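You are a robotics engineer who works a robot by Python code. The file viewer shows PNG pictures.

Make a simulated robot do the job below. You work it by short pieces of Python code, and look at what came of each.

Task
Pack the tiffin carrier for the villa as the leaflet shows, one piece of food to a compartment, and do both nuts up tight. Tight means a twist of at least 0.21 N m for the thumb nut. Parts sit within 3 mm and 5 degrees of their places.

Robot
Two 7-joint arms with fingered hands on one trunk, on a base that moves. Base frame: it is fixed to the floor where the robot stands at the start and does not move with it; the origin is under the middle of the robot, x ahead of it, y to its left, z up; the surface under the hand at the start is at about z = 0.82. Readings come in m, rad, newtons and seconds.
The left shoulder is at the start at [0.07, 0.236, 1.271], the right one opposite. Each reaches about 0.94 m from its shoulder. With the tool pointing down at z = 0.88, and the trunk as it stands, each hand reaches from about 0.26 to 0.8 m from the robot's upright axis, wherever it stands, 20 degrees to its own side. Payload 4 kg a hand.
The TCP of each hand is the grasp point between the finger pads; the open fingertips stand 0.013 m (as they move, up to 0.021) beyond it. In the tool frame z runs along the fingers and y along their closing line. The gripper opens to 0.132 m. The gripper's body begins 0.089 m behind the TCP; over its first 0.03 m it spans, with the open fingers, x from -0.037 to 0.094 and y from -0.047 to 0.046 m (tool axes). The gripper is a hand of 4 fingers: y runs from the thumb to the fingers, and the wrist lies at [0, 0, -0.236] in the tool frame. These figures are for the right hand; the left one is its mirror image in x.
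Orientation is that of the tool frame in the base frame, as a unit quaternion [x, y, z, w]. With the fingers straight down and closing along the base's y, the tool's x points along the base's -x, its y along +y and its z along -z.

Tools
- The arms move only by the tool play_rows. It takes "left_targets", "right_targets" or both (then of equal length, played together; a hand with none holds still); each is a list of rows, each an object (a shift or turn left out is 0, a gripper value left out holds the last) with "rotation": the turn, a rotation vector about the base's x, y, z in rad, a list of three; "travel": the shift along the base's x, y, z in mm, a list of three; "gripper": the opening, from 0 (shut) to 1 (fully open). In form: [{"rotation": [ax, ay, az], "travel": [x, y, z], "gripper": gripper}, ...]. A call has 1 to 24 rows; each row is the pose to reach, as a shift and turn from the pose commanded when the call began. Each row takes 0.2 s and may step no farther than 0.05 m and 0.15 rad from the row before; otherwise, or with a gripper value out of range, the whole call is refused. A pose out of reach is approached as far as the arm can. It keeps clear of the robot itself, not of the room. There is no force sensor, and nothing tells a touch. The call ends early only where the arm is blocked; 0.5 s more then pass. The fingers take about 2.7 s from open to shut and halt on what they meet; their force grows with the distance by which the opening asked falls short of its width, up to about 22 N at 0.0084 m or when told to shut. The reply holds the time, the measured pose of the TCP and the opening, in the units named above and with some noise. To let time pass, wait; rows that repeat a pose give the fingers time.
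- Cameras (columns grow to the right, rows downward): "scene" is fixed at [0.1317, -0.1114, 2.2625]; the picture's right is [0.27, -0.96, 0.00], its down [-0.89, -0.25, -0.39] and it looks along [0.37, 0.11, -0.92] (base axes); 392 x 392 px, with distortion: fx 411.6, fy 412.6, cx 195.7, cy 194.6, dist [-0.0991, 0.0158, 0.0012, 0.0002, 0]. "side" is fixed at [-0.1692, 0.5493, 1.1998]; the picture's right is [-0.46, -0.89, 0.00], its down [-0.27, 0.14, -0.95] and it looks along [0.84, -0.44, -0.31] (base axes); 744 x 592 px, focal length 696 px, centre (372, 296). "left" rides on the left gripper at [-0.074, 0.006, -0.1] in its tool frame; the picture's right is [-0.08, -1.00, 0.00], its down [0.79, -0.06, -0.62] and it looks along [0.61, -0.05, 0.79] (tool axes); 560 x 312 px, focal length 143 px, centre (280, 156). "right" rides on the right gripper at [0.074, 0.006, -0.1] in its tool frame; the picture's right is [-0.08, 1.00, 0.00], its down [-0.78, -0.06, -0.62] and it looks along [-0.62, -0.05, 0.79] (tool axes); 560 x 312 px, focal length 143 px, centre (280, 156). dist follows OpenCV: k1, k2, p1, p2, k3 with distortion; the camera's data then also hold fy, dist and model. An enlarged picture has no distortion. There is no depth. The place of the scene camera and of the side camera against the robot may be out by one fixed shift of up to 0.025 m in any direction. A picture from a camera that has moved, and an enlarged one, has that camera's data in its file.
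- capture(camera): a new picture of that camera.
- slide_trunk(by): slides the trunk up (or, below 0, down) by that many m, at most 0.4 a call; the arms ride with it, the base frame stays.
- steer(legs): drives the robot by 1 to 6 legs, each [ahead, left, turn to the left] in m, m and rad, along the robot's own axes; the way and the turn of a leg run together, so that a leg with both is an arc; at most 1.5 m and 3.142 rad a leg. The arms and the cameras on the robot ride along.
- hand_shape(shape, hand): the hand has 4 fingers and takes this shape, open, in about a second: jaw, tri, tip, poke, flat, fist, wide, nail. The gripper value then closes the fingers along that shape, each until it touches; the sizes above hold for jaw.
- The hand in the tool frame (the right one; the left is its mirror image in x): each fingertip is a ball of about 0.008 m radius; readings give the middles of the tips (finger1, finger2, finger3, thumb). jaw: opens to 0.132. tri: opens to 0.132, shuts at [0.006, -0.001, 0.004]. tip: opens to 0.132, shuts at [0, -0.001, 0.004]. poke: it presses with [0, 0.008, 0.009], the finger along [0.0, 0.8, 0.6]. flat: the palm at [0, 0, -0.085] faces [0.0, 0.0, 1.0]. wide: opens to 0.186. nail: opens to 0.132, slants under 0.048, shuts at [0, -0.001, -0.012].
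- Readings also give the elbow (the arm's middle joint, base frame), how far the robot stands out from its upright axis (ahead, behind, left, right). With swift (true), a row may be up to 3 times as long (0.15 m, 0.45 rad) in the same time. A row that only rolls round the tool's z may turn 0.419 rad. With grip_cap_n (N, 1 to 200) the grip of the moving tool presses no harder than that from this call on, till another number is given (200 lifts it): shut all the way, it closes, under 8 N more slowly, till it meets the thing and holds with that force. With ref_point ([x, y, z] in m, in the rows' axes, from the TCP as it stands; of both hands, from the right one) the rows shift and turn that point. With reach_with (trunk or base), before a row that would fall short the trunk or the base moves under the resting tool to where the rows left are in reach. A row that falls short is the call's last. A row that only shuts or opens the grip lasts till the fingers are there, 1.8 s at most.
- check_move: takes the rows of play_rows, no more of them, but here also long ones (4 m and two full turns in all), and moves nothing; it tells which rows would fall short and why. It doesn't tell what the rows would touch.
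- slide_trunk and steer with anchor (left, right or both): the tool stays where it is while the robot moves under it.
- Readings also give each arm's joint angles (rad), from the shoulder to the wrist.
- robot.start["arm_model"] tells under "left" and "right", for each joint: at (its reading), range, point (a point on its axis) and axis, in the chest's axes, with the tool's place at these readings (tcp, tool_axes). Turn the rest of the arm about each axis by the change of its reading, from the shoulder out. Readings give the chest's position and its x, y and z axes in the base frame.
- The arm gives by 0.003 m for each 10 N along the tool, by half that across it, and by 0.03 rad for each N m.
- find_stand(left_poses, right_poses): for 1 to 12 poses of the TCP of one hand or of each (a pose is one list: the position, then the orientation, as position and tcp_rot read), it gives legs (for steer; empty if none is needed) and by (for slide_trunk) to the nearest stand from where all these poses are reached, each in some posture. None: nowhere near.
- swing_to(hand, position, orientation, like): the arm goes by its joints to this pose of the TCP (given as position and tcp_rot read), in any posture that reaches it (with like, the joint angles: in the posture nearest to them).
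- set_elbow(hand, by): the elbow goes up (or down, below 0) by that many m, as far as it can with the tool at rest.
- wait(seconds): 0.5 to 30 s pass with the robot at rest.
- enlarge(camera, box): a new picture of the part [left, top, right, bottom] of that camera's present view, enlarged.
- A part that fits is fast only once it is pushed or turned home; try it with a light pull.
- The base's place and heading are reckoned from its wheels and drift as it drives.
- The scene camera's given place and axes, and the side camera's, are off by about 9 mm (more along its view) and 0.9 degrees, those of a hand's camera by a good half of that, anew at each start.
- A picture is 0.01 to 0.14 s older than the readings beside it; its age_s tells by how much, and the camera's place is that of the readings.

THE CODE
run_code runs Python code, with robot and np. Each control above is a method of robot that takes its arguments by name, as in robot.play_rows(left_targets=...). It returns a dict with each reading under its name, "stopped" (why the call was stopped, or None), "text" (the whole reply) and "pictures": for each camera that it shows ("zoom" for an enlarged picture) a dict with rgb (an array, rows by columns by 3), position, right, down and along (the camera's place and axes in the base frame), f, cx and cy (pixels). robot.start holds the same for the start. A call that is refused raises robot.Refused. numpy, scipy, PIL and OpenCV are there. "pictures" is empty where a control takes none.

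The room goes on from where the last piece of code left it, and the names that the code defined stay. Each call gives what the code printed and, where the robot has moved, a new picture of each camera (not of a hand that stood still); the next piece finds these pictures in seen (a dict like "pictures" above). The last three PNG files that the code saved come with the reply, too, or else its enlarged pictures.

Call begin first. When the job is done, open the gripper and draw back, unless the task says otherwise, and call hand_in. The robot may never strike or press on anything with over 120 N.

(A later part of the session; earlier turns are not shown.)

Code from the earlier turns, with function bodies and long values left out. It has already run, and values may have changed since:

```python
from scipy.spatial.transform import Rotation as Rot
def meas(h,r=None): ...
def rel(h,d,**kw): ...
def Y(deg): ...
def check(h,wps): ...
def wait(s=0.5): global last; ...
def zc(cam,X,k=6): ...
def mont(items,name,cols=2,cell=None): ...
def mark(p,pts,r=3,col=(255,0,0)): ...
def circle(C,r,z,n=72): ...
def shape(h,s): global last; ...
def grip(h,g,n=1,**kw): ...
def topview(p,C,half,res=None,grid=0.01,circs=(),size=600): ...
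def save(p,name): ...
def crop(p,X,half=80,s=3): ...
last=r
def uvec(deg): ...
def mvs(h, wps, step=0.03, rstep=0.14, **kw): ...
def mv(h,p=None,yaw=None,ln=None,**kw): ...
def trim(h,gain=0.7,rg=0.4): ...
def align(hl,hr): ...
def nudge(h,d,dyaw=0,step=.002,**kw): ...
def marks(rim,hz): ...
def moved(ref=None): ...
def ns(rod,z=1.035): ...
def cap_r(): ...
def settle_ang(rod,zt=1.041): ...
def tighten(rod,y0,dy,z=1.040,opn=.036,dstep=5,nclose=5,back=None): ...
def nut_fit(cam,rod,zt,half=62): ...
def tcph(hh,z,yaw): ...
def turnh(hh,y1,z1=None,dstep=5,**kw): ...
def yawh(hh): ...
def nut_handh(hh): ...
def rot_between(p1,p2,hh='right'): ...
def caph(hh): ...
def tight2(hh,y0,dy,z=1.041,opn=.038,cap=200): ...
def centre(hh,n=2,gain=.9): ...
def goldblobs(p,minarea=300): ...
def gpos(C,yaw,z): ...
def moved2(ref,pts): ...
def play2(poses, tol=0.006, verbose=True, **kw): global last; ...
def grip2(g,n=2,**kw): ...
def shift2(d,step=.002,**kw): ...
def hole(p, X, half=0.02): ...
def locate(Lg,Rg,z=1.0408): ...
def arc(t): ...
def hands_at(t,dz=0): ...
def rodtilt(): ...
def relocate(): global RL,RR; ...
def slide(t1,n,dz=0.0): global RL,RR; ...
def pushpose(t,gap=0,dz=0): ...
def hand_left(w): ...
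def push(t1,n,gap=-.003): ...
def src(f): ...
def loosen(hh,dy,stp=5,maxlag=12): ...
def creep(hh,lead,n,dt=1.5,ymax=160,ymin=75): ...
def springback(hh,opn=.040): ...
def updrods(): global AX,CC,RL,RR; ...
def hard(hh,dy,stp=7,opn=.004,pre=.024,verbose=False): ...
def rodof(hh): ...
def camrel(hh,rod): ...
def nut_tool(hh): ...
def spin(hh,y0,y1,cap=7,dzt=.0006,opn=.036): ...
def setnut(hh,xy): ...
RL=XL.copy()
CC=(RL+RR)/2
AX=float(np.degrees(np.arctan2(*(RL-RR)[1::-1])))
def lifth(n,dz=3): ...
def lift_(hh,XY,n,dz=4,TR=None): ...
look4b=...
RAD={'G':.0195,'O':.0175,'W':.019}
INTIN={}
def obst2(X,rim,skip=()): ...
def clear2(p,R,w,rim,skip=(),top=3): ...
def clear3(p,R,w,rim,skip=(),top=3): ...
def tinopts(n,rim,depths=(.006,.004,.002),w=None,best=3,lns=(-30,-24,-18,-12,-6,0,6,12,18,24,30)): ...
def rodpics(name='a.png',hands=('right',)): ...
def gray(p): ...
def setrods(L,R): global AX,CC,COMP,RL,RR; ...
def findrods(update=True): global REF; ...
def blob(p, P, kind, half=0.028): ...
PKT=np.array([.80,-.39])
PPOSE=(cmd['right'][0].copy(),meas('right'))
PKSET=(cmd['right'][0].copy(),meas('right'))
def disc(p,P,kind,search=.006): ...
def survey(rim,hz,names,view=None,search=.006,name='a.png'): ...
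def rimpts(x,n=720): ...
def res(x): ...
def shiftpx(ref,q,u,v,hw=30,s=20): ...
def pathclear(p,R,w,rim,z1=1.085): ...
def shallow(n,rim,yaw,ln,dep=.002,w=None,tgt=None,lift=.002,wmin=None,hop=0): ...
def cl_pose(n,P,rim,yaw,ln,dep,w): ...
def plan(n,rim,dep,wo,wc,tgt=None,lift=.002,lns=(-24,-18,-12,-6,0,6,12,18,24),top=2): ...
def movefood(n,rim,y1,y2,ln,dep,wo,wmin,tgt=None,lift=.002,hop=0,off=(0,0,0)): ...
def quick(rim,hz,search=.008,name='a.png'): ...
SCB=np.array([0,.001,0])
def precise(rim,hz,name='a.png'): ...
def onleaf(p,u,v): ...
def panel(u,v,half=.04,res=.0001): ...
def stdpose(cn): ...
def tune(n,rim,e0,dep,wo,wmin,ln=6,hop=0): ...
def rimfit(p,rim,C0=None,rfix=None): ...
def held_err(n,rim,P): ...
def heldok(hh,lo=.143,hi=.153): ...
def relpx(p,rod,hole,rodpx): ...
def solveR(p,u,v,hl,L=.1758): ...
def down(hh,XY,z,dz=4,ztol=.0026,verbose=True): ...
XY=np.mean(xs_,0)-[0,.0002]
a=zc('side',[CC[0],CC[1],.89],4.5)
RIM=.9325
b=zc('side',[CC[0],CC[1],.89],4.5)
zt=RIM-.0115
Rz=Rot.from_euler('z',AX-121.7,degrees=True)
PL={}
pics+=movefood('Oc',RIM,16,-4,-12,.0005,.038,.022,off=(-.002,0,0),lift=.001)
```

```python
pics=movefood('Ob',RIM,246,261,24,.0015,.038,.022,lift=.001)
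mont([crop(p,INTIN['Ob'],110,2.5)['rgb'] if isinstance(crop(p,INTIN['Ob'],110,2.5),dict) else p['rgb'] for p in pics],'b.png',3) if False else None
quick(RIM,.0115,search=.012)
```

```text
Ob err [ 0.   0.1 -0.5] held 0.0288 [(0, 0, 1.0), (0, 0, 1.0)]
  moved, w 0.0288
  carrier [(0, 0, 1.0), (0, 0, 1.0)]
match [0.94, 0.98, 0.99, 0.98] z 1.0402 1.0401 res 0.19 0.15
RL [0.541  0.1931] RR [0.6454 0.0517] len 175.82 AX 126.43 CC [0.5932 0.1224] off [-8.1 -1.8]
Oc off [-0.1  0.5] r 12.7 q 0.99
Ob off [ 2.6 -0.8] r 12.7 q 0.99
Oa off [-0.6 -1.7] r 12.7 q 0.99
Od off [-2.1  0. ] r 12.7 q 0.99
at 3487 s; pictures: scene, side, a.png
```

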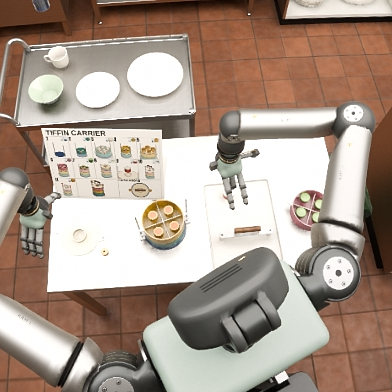

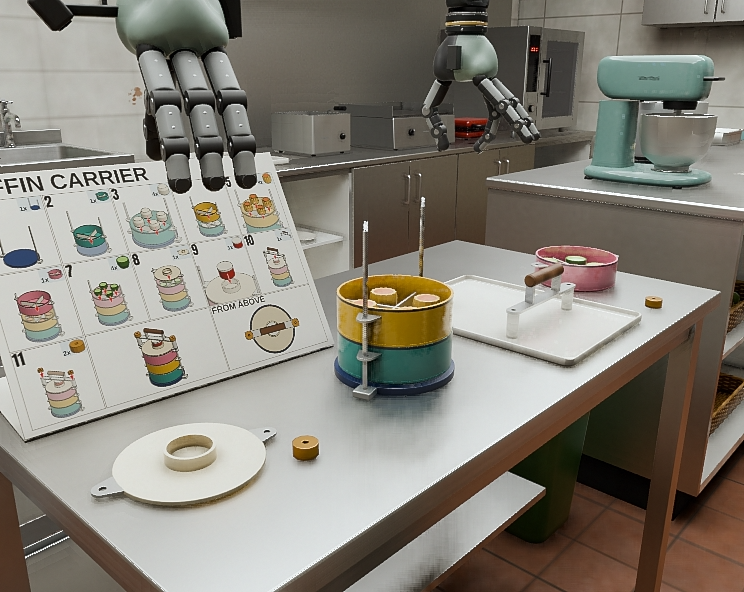

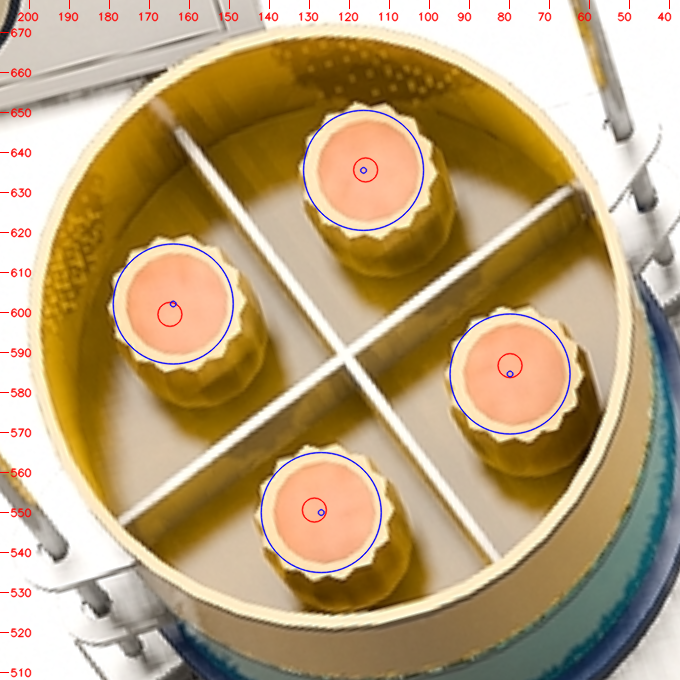

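```python
E=precise(RIM,.0115); print({n:np.round(E[n]*1000,1) for n in E})
```

```text
tin centre off [0.22 2.33] r 71.64 129 0.13
   Oc [ 0.6 -0.7] r 12.6 0.94
   Ob [ 3.6 -2.2] r 12.6 0.89
   Oa [ 0.8 -2.7] r 12.6 0.9
   Od [-1.1 -1. ] r 12.6 0.94
tin centre off [-0.23  0.59] r 71.61 180 0.11
   Oc [-0.  -1.2] r 12.7 0.99
   Ob [ 2.8 -2.4] r 12.7 0.99
   Oa [-0.3 -3.1] r 12.7 0.99
   Od [-2.  -1.7] r 12.7 0.99
{'Oc': array([ 0.3, -1. ]), 'Ob': array([ 3.2, -2.3]), 'Oa': array([ 0.2, -2.9]), 'Od': array([-1.5, -1.4])}
at 3493 s; pictures: scene, side, a.png
```

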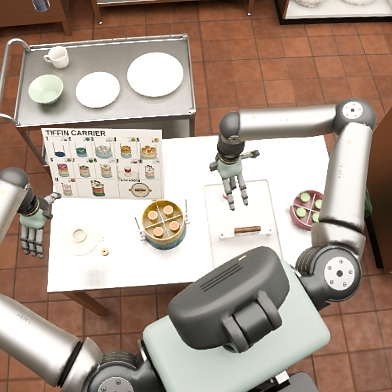

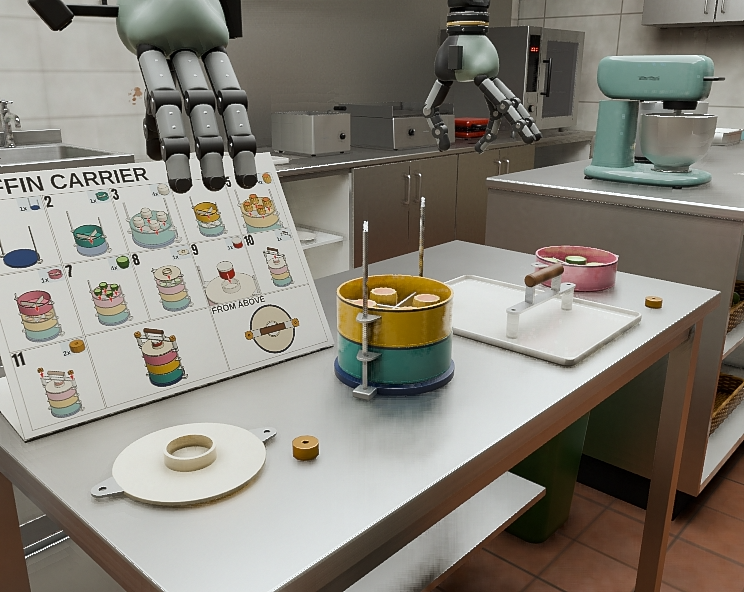

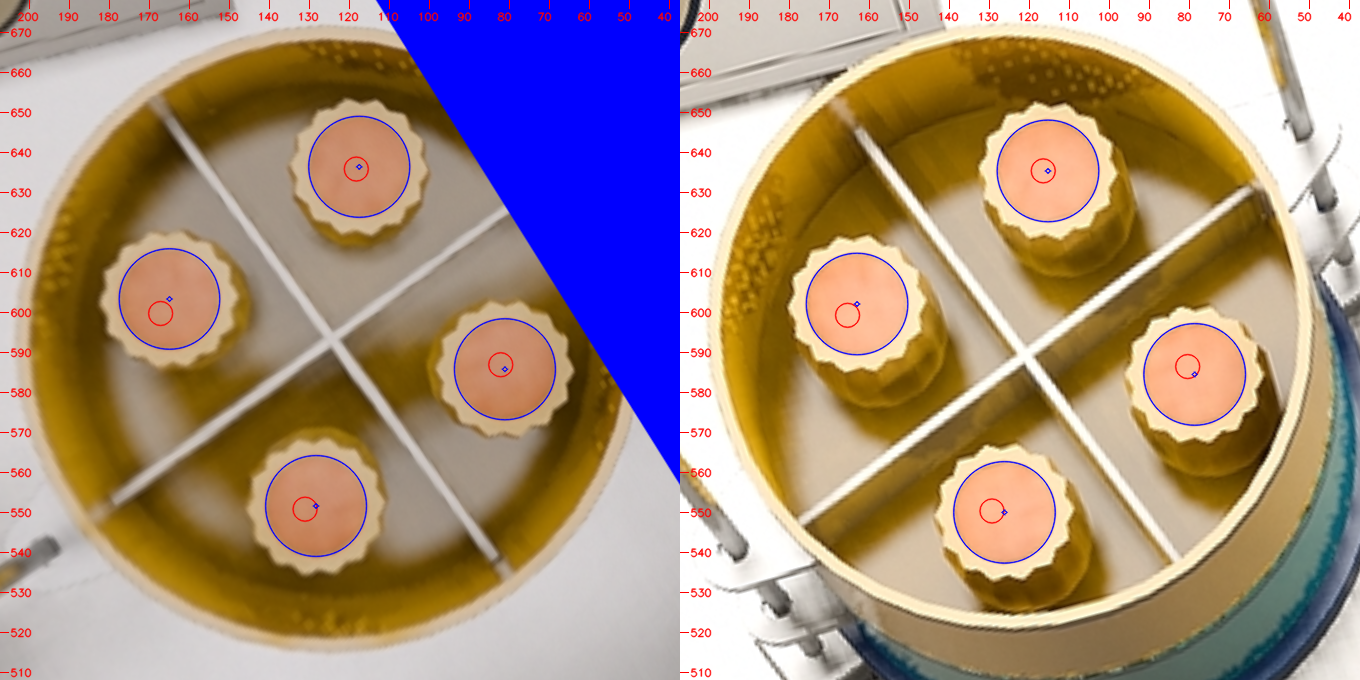

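```python
for n in ['Ob','Oa']:
    tune(n,RIM,E[n],.002,.038,.022,hop=.008)
E2=precise(RIM,.0115); print({n:np.round(E2[n]*1000,1) for n in E2})
```

```text
Ob known [ 3.2 -2.3] arm err [-1.  -0.5  0.3]
   err [ 4.1 -0.3] 87 0.15 disc 12.6 0.99
   err [ 3.4 -0.8] 83 0.15 disc 12.7 0.99
   err [1.  2.7] 82 0.13 disc 12.4 0.98
   err [1.5 1.2] 82 0.1 disc 12.6 0.99
   err [0.7 2.3] 82 0.13 disc 12.6 0.99
  after release [-0.1  0.3]
  carrier [(0, 0, 1.0), (0, 0, 1.0)]
Oa known [ 0.2 -2.9] arm err [-0.  -0.9 -0.3]
   err [ 2.1 -3.3] 70 0.14 disc 12.4 0.97
   err [ 2.8 -4.5] 70 0.21 disc 12.4 0.98
   err [ 1.3 -0.4] 67 0.11 disc 12.4 0.98
   err [ 1.9 -0.5] 69 0.1 disc 12.4 0.98
   err [ 2.  -0.6] 69 0.08 disc 12.4 0.98
  after release [ 0.1 -0.2]
  carrier [(0, 0, 1.0), (0, 0, 1.0)]
tin centre off [-0.27  1.27] r 71.7 132 0.11
   Oc [ 0.6 -0.8] r 12.6 0.95
   Ob [0.2 0.4] r 12.6 0.92
   Oa [ 0.2 -0.4] r 12.6 0.92
   Od [-1.  -1.2] r 12.6 0.96
tin centre off [-0.25  0.58] r 71.61 180 0.11
   Oc [-0.  -1.2] r 12.7 0.99
   Ob [-0.5  0.1] r 12.7 0.99
   Oa [-0.9 -0.6] r 12.7 0.99
   Od [-2.  -1.8] r 12.7 0.99
{'Oc': array([ 0.3, -1. ]), 'Ob': array([-0.1,  0.3]), 'Oa': array([-0.3, -0.5]), 'Od': array([-1.5, -1.5])}
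at 3550 s; pictures: scene, side, a.png
```

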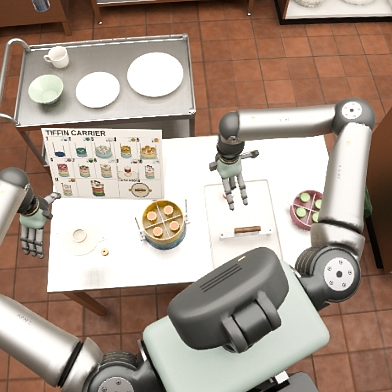

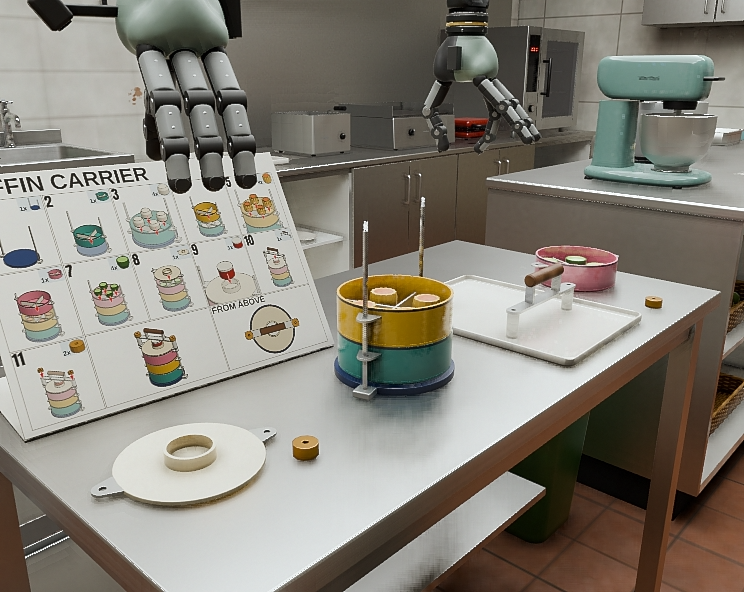

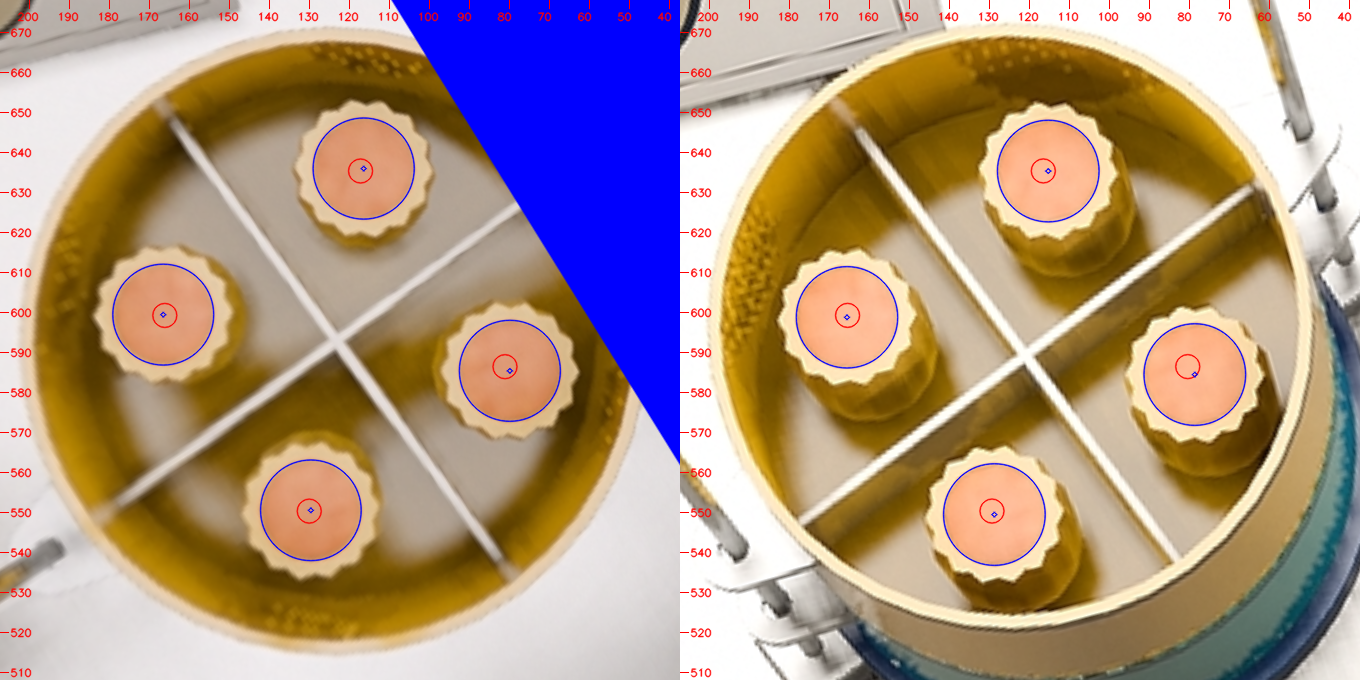

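```python
for n in ['Od','Oc']:
    tune(n,RIM,E2[n],.002,.038,.022,hop=.008)
E3=precise(RIM,.0115); print({n:np.round(E3[n]*1000,1) for n in E3})
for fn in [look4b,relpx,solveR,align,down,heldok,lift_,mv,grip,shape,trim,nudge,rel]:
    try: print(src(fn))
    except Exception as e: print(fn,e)
```

```text
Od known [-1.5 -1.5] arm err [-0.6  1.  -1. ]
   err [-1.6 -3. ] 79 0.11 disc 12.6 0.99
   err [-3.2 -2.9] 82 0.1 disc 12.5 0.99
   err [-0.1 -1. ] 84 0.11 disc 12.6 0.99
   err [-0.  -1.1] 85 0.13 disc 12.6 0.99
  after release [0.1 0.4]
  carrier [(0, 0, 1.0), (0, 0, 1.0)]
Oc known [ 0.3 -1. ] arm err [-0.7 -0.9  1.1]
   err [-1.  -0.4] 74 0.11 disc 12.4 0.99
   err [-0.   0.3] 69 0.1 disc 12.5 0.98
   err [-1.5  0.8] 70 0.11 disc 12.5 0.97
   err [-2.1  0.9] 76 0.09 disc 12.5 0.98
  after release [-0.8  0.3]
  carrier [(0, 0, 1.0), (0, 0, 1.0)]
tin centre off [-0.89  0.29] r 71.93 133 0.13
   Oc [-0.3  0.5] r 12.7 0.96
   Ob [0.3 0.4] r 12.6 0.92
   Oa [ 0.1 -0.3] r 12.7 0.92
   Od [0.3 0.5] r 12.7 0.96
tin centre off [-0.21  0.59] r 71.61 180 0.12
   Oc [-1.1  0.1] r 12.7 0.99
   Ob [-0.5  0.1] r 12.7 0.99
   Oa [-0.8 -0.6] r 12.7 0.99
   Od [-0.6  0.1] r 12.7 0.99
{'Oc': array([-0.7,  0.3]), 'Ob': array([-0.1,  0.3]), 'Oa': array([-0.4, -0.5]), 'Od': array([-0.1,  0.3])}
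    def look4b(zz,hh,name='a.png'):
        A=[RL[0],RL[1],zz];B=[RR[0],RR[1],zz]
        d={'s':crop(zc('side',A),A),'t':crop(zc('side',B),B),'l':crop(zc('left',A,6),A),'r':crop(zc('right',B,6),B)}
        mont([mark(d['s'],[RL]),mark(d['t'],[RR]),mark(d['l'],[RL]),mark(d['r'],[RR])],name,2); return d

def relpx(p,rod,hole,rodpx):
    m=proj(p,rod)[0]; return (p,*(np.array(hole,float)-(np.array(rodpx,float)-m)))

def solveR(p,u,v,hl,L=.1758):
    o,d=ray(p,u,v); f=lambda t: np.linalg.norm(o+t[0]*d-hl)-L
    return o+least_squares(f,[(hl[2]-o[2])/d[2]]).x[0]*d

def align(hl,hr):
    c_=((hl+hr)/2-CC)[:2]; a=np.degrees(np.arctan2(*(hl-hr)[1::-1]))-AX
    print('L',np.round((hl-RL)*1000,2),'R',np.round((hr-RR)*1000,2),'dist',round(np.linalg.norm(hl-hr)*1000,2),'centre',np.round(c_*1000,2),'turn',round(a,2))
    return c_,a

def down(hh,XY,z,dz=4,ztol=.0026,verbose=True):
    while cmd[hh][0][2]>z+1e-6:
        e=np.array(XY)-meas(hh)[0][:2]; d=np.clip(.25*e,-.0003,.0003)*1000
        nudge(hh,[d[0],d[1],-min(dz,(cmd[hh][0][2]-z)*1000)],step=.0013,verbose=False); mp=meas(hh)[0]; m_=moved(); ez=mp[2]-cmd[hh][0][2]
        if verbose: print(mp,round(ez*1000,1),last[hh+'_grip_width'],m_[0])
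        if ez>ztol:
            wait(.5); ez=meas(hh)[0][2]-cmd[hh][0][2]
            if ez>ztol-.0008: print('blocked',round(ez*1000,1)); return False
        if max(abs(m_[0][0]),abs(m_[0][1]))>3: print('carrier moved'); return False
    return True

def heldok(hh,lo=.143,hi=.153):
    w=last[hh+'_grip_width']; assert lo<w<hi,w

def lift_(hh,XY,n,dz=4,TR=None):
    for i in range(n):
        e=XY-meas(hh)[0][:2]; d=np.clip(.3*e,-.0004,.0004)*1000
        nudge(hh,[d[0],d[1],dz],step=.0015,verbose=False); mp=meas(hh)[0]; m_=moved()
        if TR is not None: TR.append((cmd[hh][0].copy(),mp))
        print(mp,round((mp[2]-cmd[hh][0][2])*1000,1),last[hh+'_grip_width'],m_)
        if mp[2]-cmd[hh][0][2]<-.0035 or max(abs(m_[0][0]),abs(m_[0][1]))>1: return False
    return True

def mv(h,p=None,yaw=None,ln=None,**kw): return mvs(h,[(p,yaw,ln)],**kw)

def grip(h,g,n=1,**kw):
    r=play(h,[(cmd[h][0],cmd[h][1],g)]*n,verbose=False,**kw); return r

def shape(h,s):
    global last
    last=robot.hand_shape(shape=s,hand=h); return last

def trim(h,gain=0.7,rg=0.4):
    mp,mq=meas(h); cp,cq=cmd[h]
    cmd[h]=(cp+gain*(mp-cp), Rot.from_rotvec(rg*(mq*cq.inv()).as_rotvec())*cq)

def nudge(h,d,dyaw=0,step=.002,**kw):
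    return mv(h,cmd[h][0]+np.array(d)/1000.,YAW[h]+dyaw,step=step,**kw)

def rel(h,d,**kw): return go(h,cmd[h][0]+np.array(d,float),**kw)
at 3600 s; pictures: scene, side, a.png
```

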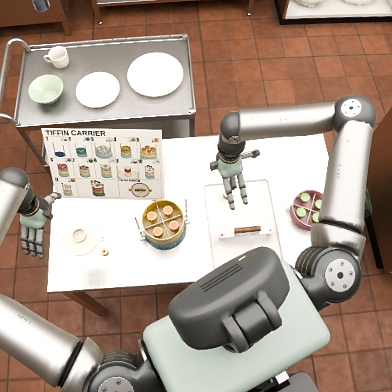

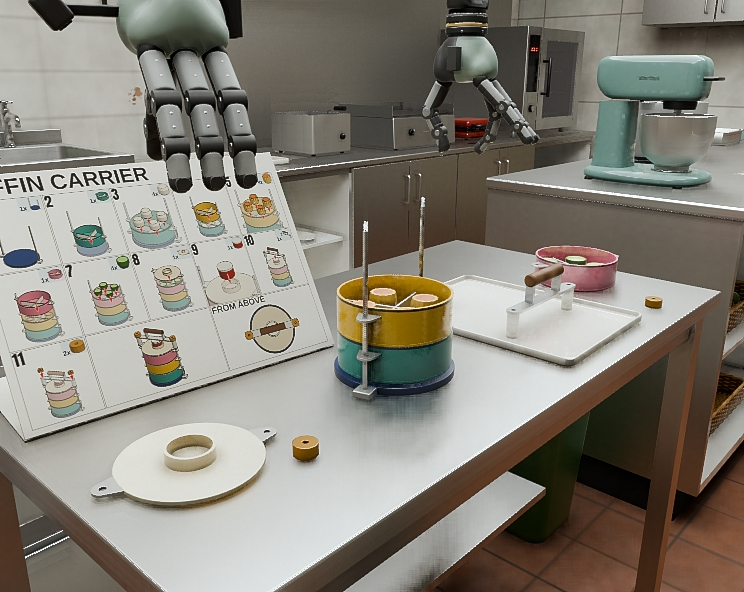

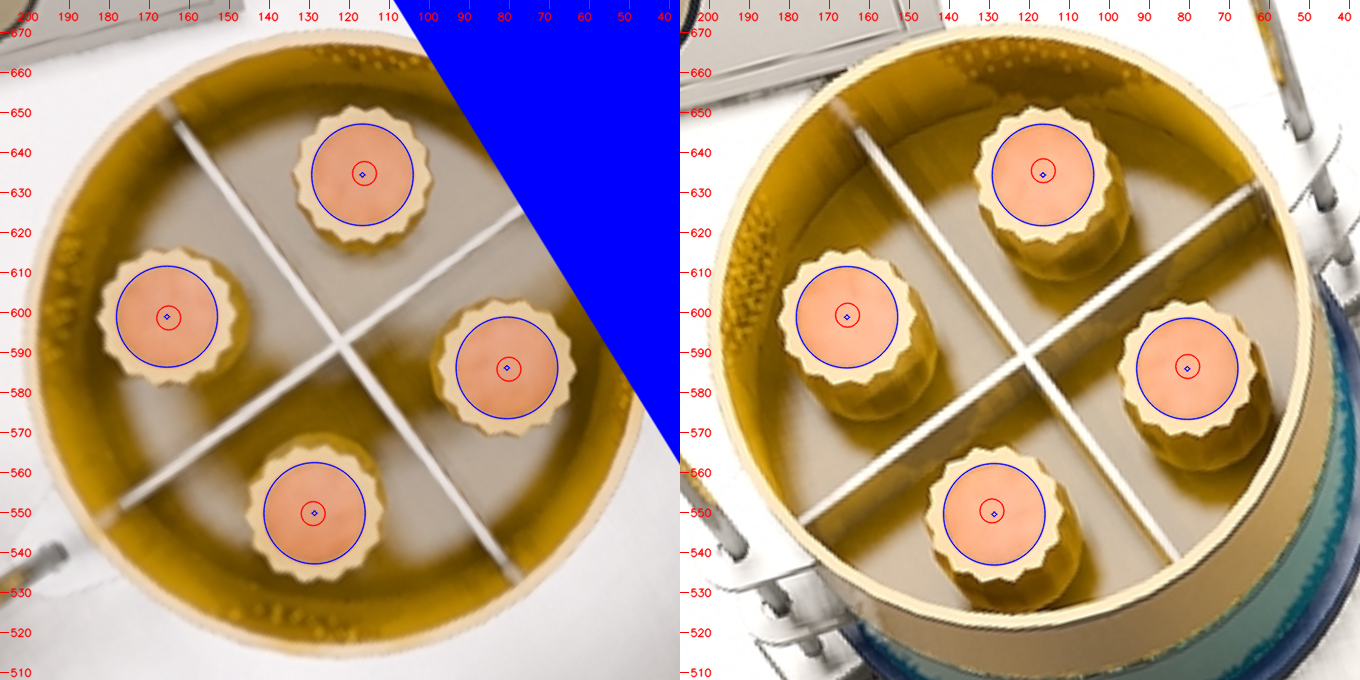

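```python
import linecache
N=[i for i in range(1,400) if linecache.getlines('code%d'%i)]
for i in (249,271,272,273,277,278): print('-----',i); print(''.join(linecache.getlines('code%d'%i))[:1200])
print(PKSET[0],PKSET[1][0], PPOSE[0], PPOSE[1][0])
Pk=np.r_[PKT,.8725]
p=zc('scene',Pk,5); Ct,r_,k,m=rimfit.__call__(p,.8725) if False else (None,)*4
save(topview(p,Pk,.11,size=700,circs=[(Pk,.0716),(Pk,.001)]),'a.png')
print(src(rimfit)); print(SCB)
```

```text
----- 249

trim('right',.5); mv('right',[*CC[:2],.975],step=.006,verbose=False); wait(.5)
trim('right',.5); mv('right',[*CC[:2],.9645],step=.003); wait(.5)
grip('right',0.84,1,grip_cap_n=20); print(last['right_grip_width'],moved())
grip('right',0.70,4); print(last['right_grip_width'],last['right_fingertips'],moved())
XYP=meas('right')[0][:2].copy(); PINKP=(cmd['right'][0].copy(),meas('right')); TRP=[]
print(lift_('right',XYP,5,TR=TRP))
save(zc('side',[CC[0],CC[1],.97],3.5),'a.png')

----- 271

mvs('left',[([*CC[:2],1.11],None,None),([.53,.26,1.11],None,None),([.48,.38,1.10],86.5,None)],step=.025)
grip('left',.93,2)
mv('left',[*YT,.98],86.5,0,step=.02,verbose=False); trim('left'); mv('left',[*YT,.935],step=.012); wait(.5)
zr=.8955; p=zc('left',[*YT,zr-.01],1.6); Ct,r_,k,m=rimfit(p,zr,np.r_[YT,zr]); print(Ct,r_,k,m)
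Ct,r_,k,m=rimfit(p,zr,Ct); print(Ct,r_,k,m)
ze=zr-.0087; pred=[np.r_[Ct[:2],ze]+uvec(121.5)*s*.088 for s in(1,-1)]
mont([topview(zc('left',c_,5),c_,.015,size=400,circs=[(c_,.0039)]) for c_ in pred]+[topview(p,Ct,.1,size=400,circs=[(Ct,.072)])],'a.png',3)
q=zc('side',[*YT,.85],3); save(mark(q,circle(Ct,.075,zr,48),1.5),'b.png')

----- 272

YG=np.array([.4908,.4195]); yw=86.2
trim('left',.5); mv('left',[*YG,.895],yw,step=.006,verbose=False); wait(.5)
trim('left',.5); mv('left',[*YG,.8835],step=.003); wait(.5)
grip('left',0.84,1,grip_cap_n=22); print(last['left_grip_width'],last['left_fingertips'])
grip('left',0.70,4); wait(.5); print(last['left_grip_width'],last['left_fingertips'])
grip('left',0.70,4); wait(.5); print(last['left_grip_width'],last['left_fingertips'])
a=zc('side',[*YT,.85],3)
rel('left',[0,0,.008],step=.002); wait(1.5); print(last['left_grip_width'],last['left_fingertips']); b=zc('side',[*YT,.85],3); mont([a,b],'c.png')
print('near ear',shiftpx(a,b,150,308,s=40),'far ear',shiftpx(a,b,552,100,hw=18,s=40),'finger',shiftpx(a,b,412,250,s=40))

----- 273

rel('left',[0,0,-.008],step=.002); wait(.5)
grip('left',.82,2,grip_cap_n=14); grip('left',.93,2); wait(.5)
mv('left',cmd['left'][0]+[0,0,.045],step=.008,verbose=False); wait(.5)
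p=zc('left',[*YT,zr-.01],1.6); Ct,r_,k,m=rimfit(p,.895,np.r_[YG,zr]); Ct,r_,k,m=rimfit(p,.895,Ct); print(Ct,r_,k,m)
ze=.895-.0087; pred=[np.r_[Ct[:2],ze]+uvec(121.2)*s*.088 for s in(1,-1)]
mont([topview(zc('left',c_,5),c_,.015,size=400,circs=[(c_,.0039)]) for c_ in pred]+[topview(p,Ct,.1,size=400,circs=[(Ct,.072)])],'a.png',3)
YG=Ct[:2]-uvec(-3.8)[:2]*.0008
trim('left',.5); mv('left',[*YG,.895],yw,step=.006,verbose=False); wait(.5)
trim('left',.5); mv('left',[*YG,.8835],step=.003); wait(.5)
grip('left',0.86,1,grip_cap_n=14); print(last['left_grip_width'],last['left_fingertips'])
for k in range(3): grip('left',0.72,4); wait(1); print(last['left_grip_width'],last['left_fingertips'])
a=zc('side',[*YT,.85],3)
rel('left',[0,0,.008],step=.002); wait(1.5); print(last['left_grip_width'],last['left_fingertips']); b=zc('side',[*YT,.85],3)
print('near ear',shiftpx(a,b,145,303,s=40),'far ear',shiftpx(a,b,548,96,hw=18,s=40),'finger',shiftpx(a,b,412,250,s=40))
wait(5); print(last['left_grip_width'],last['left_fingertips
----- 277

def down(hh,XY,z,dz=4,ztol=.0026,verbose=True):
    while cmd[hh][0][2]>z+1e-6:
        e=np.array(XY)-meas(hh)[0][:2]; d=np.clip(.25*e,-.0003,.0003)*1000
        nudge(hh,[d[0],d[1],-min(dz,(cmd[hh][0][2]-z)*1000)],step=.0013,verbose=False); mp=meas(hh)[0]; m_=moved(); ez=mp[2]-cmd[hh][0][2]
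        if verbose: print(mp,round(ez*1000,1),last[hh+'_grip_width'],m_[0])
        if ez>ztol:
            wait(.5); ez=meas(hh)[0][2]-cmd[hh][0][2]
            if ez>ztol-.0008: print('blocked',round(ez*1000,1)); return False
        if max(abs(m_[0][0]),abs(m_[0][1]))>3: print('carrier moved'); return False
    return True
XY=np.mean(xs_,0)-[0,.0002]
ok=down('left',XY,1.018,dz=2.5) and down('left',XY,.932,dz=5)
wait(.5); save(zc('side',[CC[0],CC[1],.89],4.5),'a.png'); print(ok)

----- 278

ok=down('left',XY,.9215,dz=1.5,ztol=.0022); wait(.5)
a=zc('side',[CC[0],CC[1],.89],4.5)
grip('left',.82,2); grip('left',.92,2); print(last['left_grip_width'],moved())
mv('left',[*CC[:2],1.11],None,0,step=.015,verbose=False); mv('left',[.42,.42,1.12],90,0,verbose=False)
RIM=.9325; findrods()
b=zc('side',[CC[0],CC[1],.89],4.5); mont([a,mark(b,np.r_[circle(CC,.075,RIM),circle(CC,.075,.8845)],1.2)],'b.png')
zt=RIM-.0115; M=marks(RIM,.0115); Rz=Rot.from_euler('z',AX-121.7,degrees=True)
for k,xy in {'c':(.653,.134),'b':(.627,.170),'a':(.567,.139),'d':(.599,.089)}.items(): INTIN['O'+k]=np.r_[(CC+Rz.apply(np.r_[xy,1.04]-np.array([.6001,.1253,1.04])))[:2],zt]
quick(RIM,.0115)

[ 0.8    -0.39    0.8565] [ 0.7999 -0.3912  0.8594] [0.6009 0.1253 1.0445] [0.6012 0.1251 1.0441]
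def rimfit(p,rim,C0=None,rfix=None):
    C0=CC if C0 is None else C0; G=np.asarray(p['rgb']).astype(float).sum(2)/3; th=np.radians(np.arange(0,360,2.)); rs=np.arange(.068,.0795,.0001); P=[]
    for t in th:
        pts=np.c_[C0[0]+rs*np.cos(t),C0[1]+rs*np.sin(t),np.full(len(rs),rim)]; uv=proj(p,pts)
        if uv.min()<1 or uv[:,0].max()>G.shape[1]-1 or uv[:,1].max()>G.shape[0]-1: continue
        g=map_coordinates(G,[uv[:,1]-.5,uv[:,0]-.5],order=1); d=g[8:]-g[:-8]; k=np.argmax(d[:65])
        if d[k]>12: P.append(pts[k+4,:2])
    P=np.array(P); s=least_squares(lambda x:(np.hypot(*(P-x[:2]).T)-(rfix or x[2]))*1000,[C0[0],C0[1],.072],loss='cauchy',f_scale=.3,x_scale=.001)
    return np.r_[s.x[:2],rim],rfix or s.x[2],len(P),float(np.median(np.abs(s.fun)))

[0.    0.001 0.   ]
at 3600 s; pictures: a.png
```

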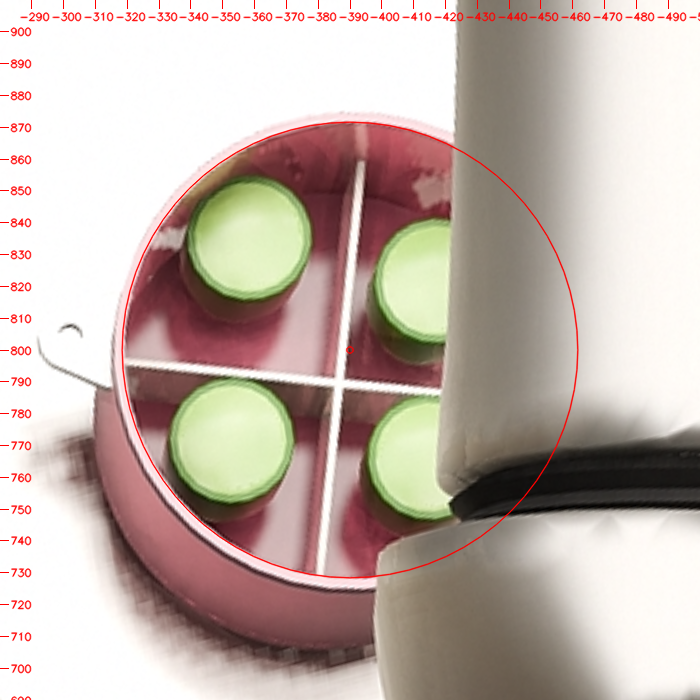

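```python
shape('right','wide'); grip('right',.93,2,grip_cap_n=14)
mvs('right',[([.78,-.14,1.11],100,0),([.82,-.27,1.06],65,None),([*PKT,1.02],50,None),([*PKT,.96],None,None)],step=.025)
trim('right'); mv('right',[*PKT,.915],step=.012); wait(.7)
zr=.8725; p=zc('right',[*PKT,zr-.01],1.6); Ct,r_,k,m=rimfit(p,zr,np.r_[PKT,zr]); print(Ct,r_,k,m)
Ct,r_,k,m=rimfit(p,zr,Ct); print(Ct,r_,k,m)
ze=zr-.0087; pred=[np.r_[Ct[:2],ze]+uvec(85)*s*.088 for s in(1,-1)]
mont([topview(zc('right',c_,5),c_,.015,size=400,circs=[(c_,.0039)]) for c_ in pred]+[topview(p,Ct,.1,size=400,circs=[(Ct,.072)])],'a.png',3)
q=zc('side',[*PKT,.85],5); save(mark(q,circle(Ct,.075,zr,48),1.5),'b.png'); print(last['right_fingertips'])
```

```text
t=3606.7 right p=[ 0.7998 -0.391   0.9592] rpy=[ 0.36 -0.04 50.05] w=0.1738 q=[ 1.693  1.555 -2.299  1.747 -0.969 -0.093  0.021] stop=None err mm [-0.2 -1.  -0.8]
t=3608.0 right p=[ 0.8018 -0.3891  0.9147] rpy=[ 0.36 -0.04 50.05] w=0.1738 q=[ 1.529  1.456 -2.299  1.665 -0.801 -0.065  0.044] stop=None err mm [ 1.8  0.9 -0.3]
[ 0.8006 -0.3891  0.8725] 0.07211032602940523 180 0.15382796873677357
[ 0.8006 -0.3892  0.8725] 0.07208319676813647 180 0.13077909817476446
[[0.0236, 0.095, -0.0079], [0.0003, 0.0948, -0.0087], [-0.0234, 0.0956, -0.0078], [0.0, -0.0962, -0.01]]
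at 3609 s; pictures: scene, right, side, a.png, b.png
```

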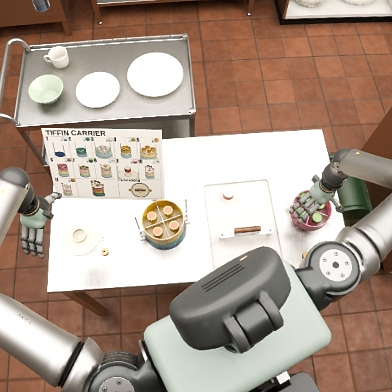

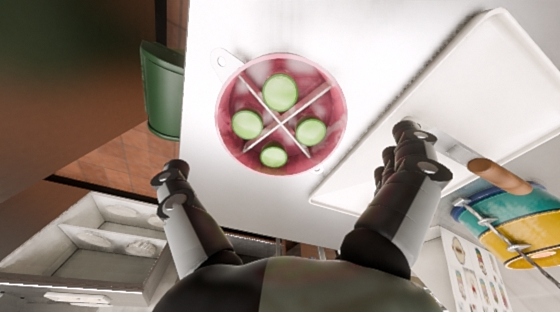

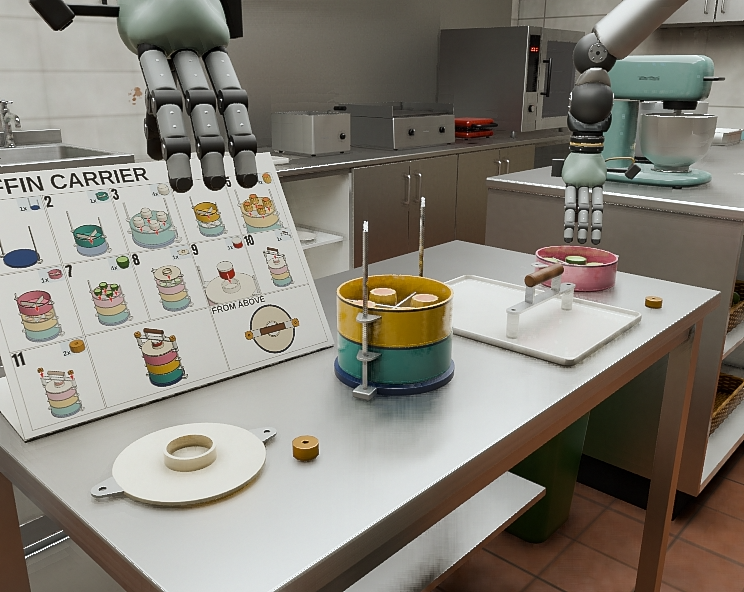

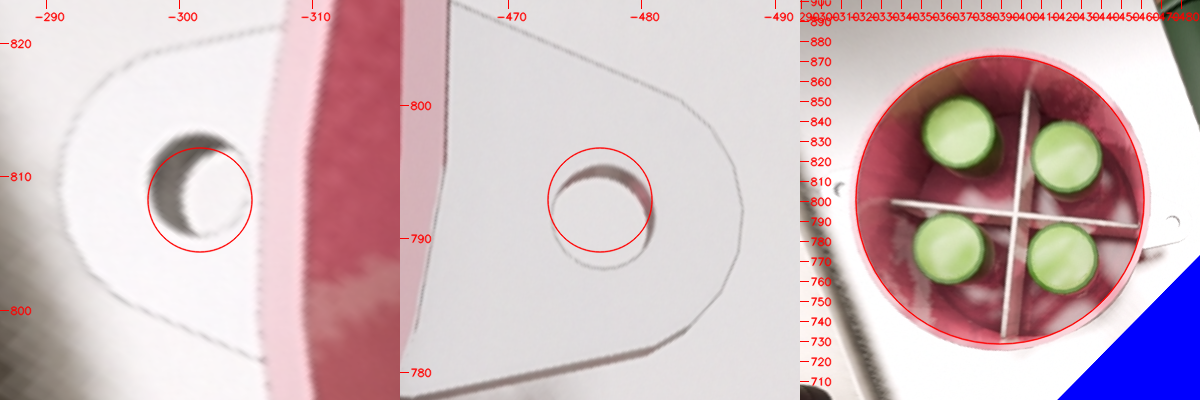

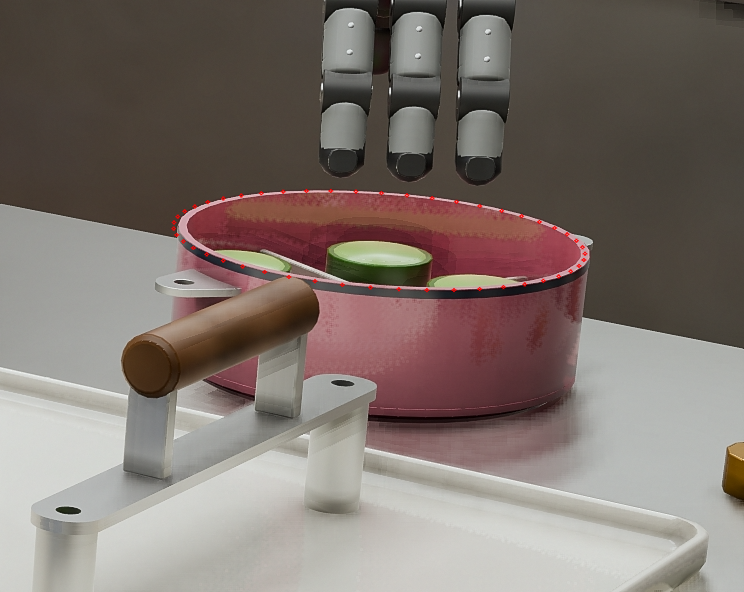

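```python
PG=np.array([.8003,-.3895]); yw=49.2
trim('right',.5); mv('right',[*PG,.873],yw,step=.006,verbose=False); wait(.5)
trim('right',.5); mv('right',[*PG,.861],step=.003); wait(.5)
grip('right',0.86,1,grip_cap_n=14); print(last['right_grip_width'],last['right_fingertips'])
for k in range(2): grip('right',0.72,4); wait(1); print(last['right_grip_width'],last['right_fingertips'])
a=zc('side',[*PKT,.85],5); ra=zc('right',[*PKT,.86],1.0)
rel('right',[0,0,.008],step=.002); wait(1.5); print(last['right_grip_width'],last['right_fingertips']); b=zc('side',[*PKT,.85],5); rb=zc('right',[*PKT,.868],1.0)
wait(3); print(last['right_grip_width'])
mont([a,b],'a.png'); mont([ra,rb],'b.png')
print('near ear',shiftpx(a,b,180,285,s=40),'far rim',shiftpx(a,b,585,245,hw=18,s=40),'finger',shiftpx(a,b,350,280,s=40))
```

```text
t=3612.2 right p=[ 0.799  -0.3897  0.8623] rpy=[-0.1   0.05 48.93] w=0.1738 q=[ 1.229  1.358 -2.136  1.555 -0.667 -0.063  0.07 ] stop=None err mm [-1.3 -0.2  1.3]
0.1594 [[0.0233, 0.088, -0.0048], [-0.0008, 0.0884, -0.0038], [-0.0228, 0.0881, -0.0027], [-0.0004, -0.0898, -0.0058]]
0.1465 [[0.0225, 0.0781, 0.0034], [0.0002, 0.0816, 0.0011], [-0.023, 0.0773, 0.003], [0.0008, -0.0829, -0.0008]]
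0.1459 [[0.0225, 0.0781, 0.0034], [0.0002, 0.0816, 0.0011], [-0.023, 0.0773, 0.003], [0.0008, -0.0829, -0.0008]]
t=3619.7 right p=[ 0.7986 -0.3901  0.8676] rpy=[ 0.15  0.06 49.03] w=0.1457 q=[ 1.241  1.374 -2.128  1.569 -0.689 -0.063  0.065] stop=None err mm [-1.7 -0.6 -1.4]
0.1457 [[0.0225, 0.0781, 0.0034], [0.0001, 0.0808, 0.0019], [-0.023, 0.0773, 0.003], [0.0008, -0.0829, -0.0008]]
0.1457
near ear (2, -15) far rim (2, -10) finger (2, -15)
at 3624 s; pictures: scene, right, side, a.png, b.png
```

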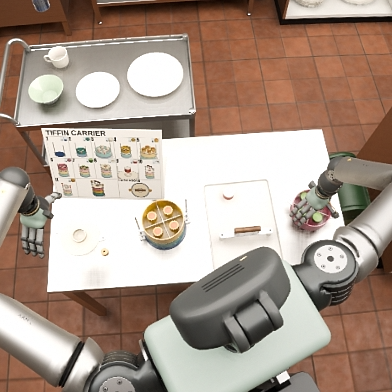

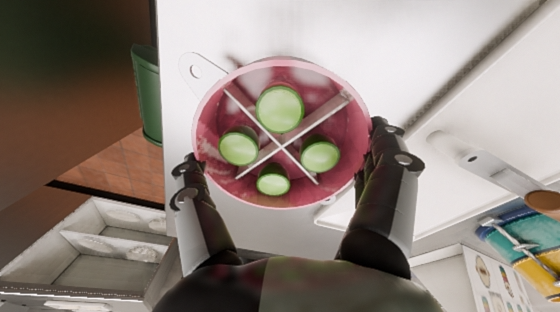

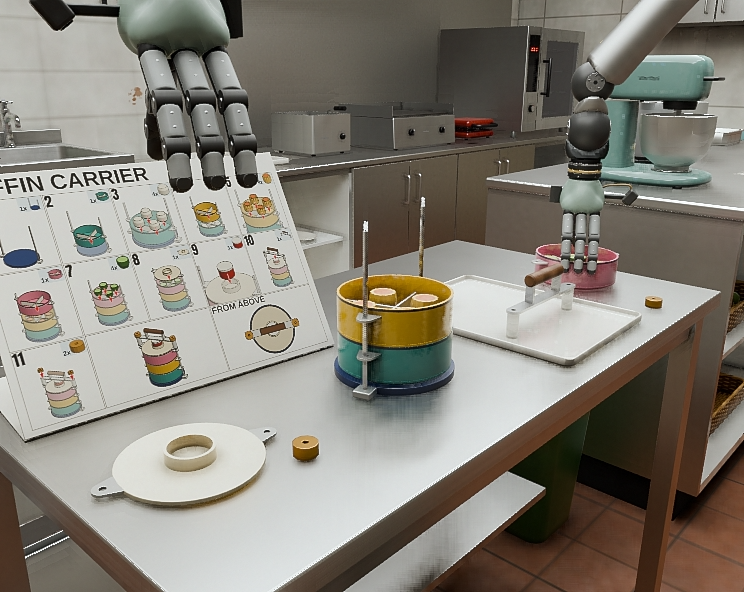

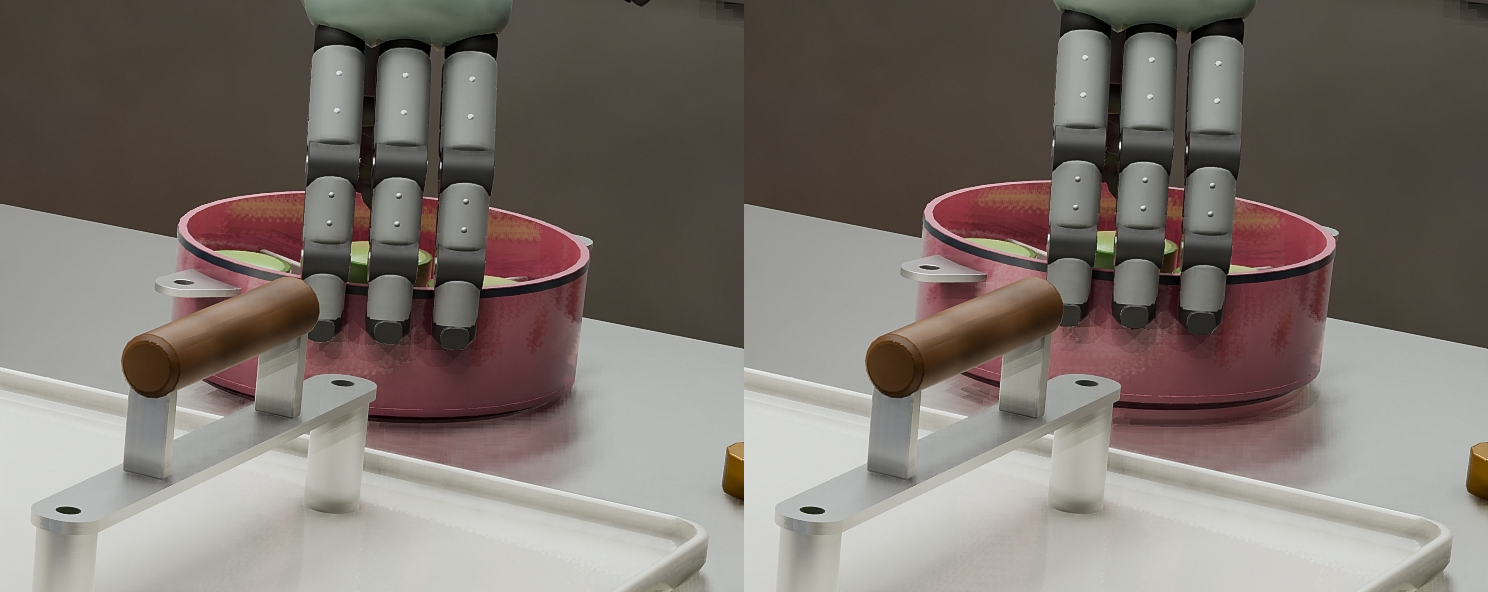

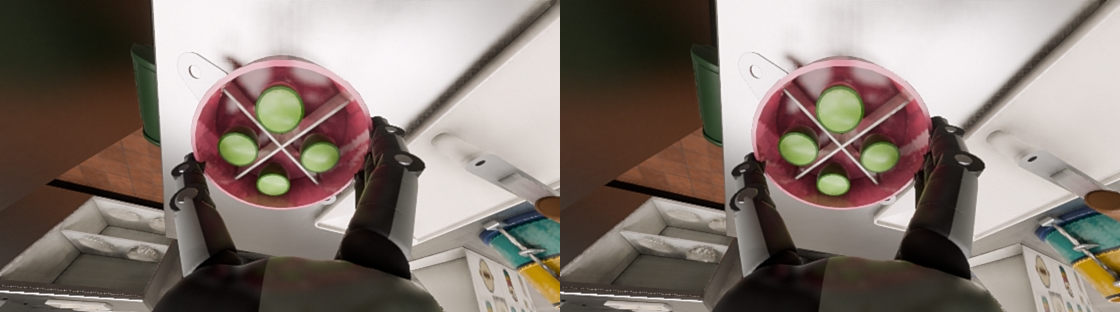

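```python
mv('right',[*PG,.91],step=.008,verbose=False); heldok('right')
mv('right',[*PG,1.0],step=.015,verbose=False); heldok('right')
yw=AX-35
mv('right',[.82,-.25,1.04],65,step=.015,rstep=.05,verbose=False); heldok('right')
mv('right',[.76,-.06,1.11],yw,step=.015,rstep=.05,verbose=False); heldok('right')
findrods(); yw=AX-35
rc=zc('right',meas('right')[0],1.0); print('in-hand drift',shiftpx(rb,rc,280,110,hw=22,s=20))
mv('right',[*CC[:2],1.11],yw,step=.015,verbose=False); heldok('right')
vp=[*(RL[:2]+.115*uvec(AX-10)[:2]),1.11]
print(vp, check('left',[(vp,Y(AX))]).split('\n')[0])
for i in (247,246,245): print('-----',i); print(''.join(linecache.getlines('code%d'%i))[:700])
```

```text
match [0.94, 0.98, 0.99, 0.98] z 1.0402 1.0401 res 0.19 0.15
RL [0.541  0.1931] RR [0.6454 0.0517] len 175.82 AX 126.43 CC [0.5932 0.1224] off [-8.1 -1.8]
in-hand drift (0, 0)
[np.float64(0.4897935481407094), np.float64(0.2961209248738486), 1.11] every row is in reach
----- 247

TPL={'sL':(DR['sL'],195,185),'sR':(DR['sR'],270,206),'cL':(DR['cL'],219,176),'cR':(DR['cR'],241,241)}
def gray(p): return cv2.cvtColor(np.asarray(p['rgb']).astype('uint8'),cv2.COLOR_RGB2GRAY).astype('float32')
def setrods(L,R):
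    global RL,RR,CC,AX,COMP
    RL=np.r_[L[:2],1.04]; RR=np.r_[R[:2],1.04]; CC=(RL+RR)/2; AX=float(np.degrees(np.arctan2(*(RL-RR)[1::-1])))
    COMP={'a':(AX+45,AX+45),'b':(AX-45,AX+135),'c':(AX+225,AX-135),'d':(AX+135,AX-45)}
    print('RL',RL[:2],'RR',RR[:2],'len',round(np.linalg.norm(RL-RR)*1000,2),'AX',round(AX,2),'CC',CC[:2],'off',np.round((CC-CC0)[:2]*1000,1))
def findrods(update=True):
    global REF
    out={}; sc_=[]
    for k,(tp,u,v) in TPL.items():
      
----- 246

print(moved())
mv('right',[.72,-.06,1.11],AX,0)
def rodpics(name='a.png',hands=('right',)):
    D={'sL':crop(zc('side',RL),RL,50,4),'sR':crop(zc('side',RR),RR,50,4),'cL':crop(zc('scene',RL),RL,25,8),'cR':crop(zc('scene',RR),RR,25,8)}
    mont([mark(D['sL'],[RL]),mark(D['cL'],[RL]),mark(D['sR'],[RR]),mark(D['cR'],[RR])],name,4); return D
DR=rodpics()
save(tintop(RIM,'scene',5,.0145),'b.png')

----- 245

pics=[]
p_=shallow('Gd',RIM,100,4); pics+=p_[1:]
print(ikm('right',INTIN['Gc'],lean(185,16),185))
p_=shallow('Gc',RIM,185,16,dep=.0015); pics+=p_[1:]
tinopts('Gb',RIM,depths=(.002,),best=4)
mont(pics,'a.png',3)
at 3639 s; pictures: scene, right, side, 8198_zoom.png, 8200_zoom.png, 8202_zoom.png
```

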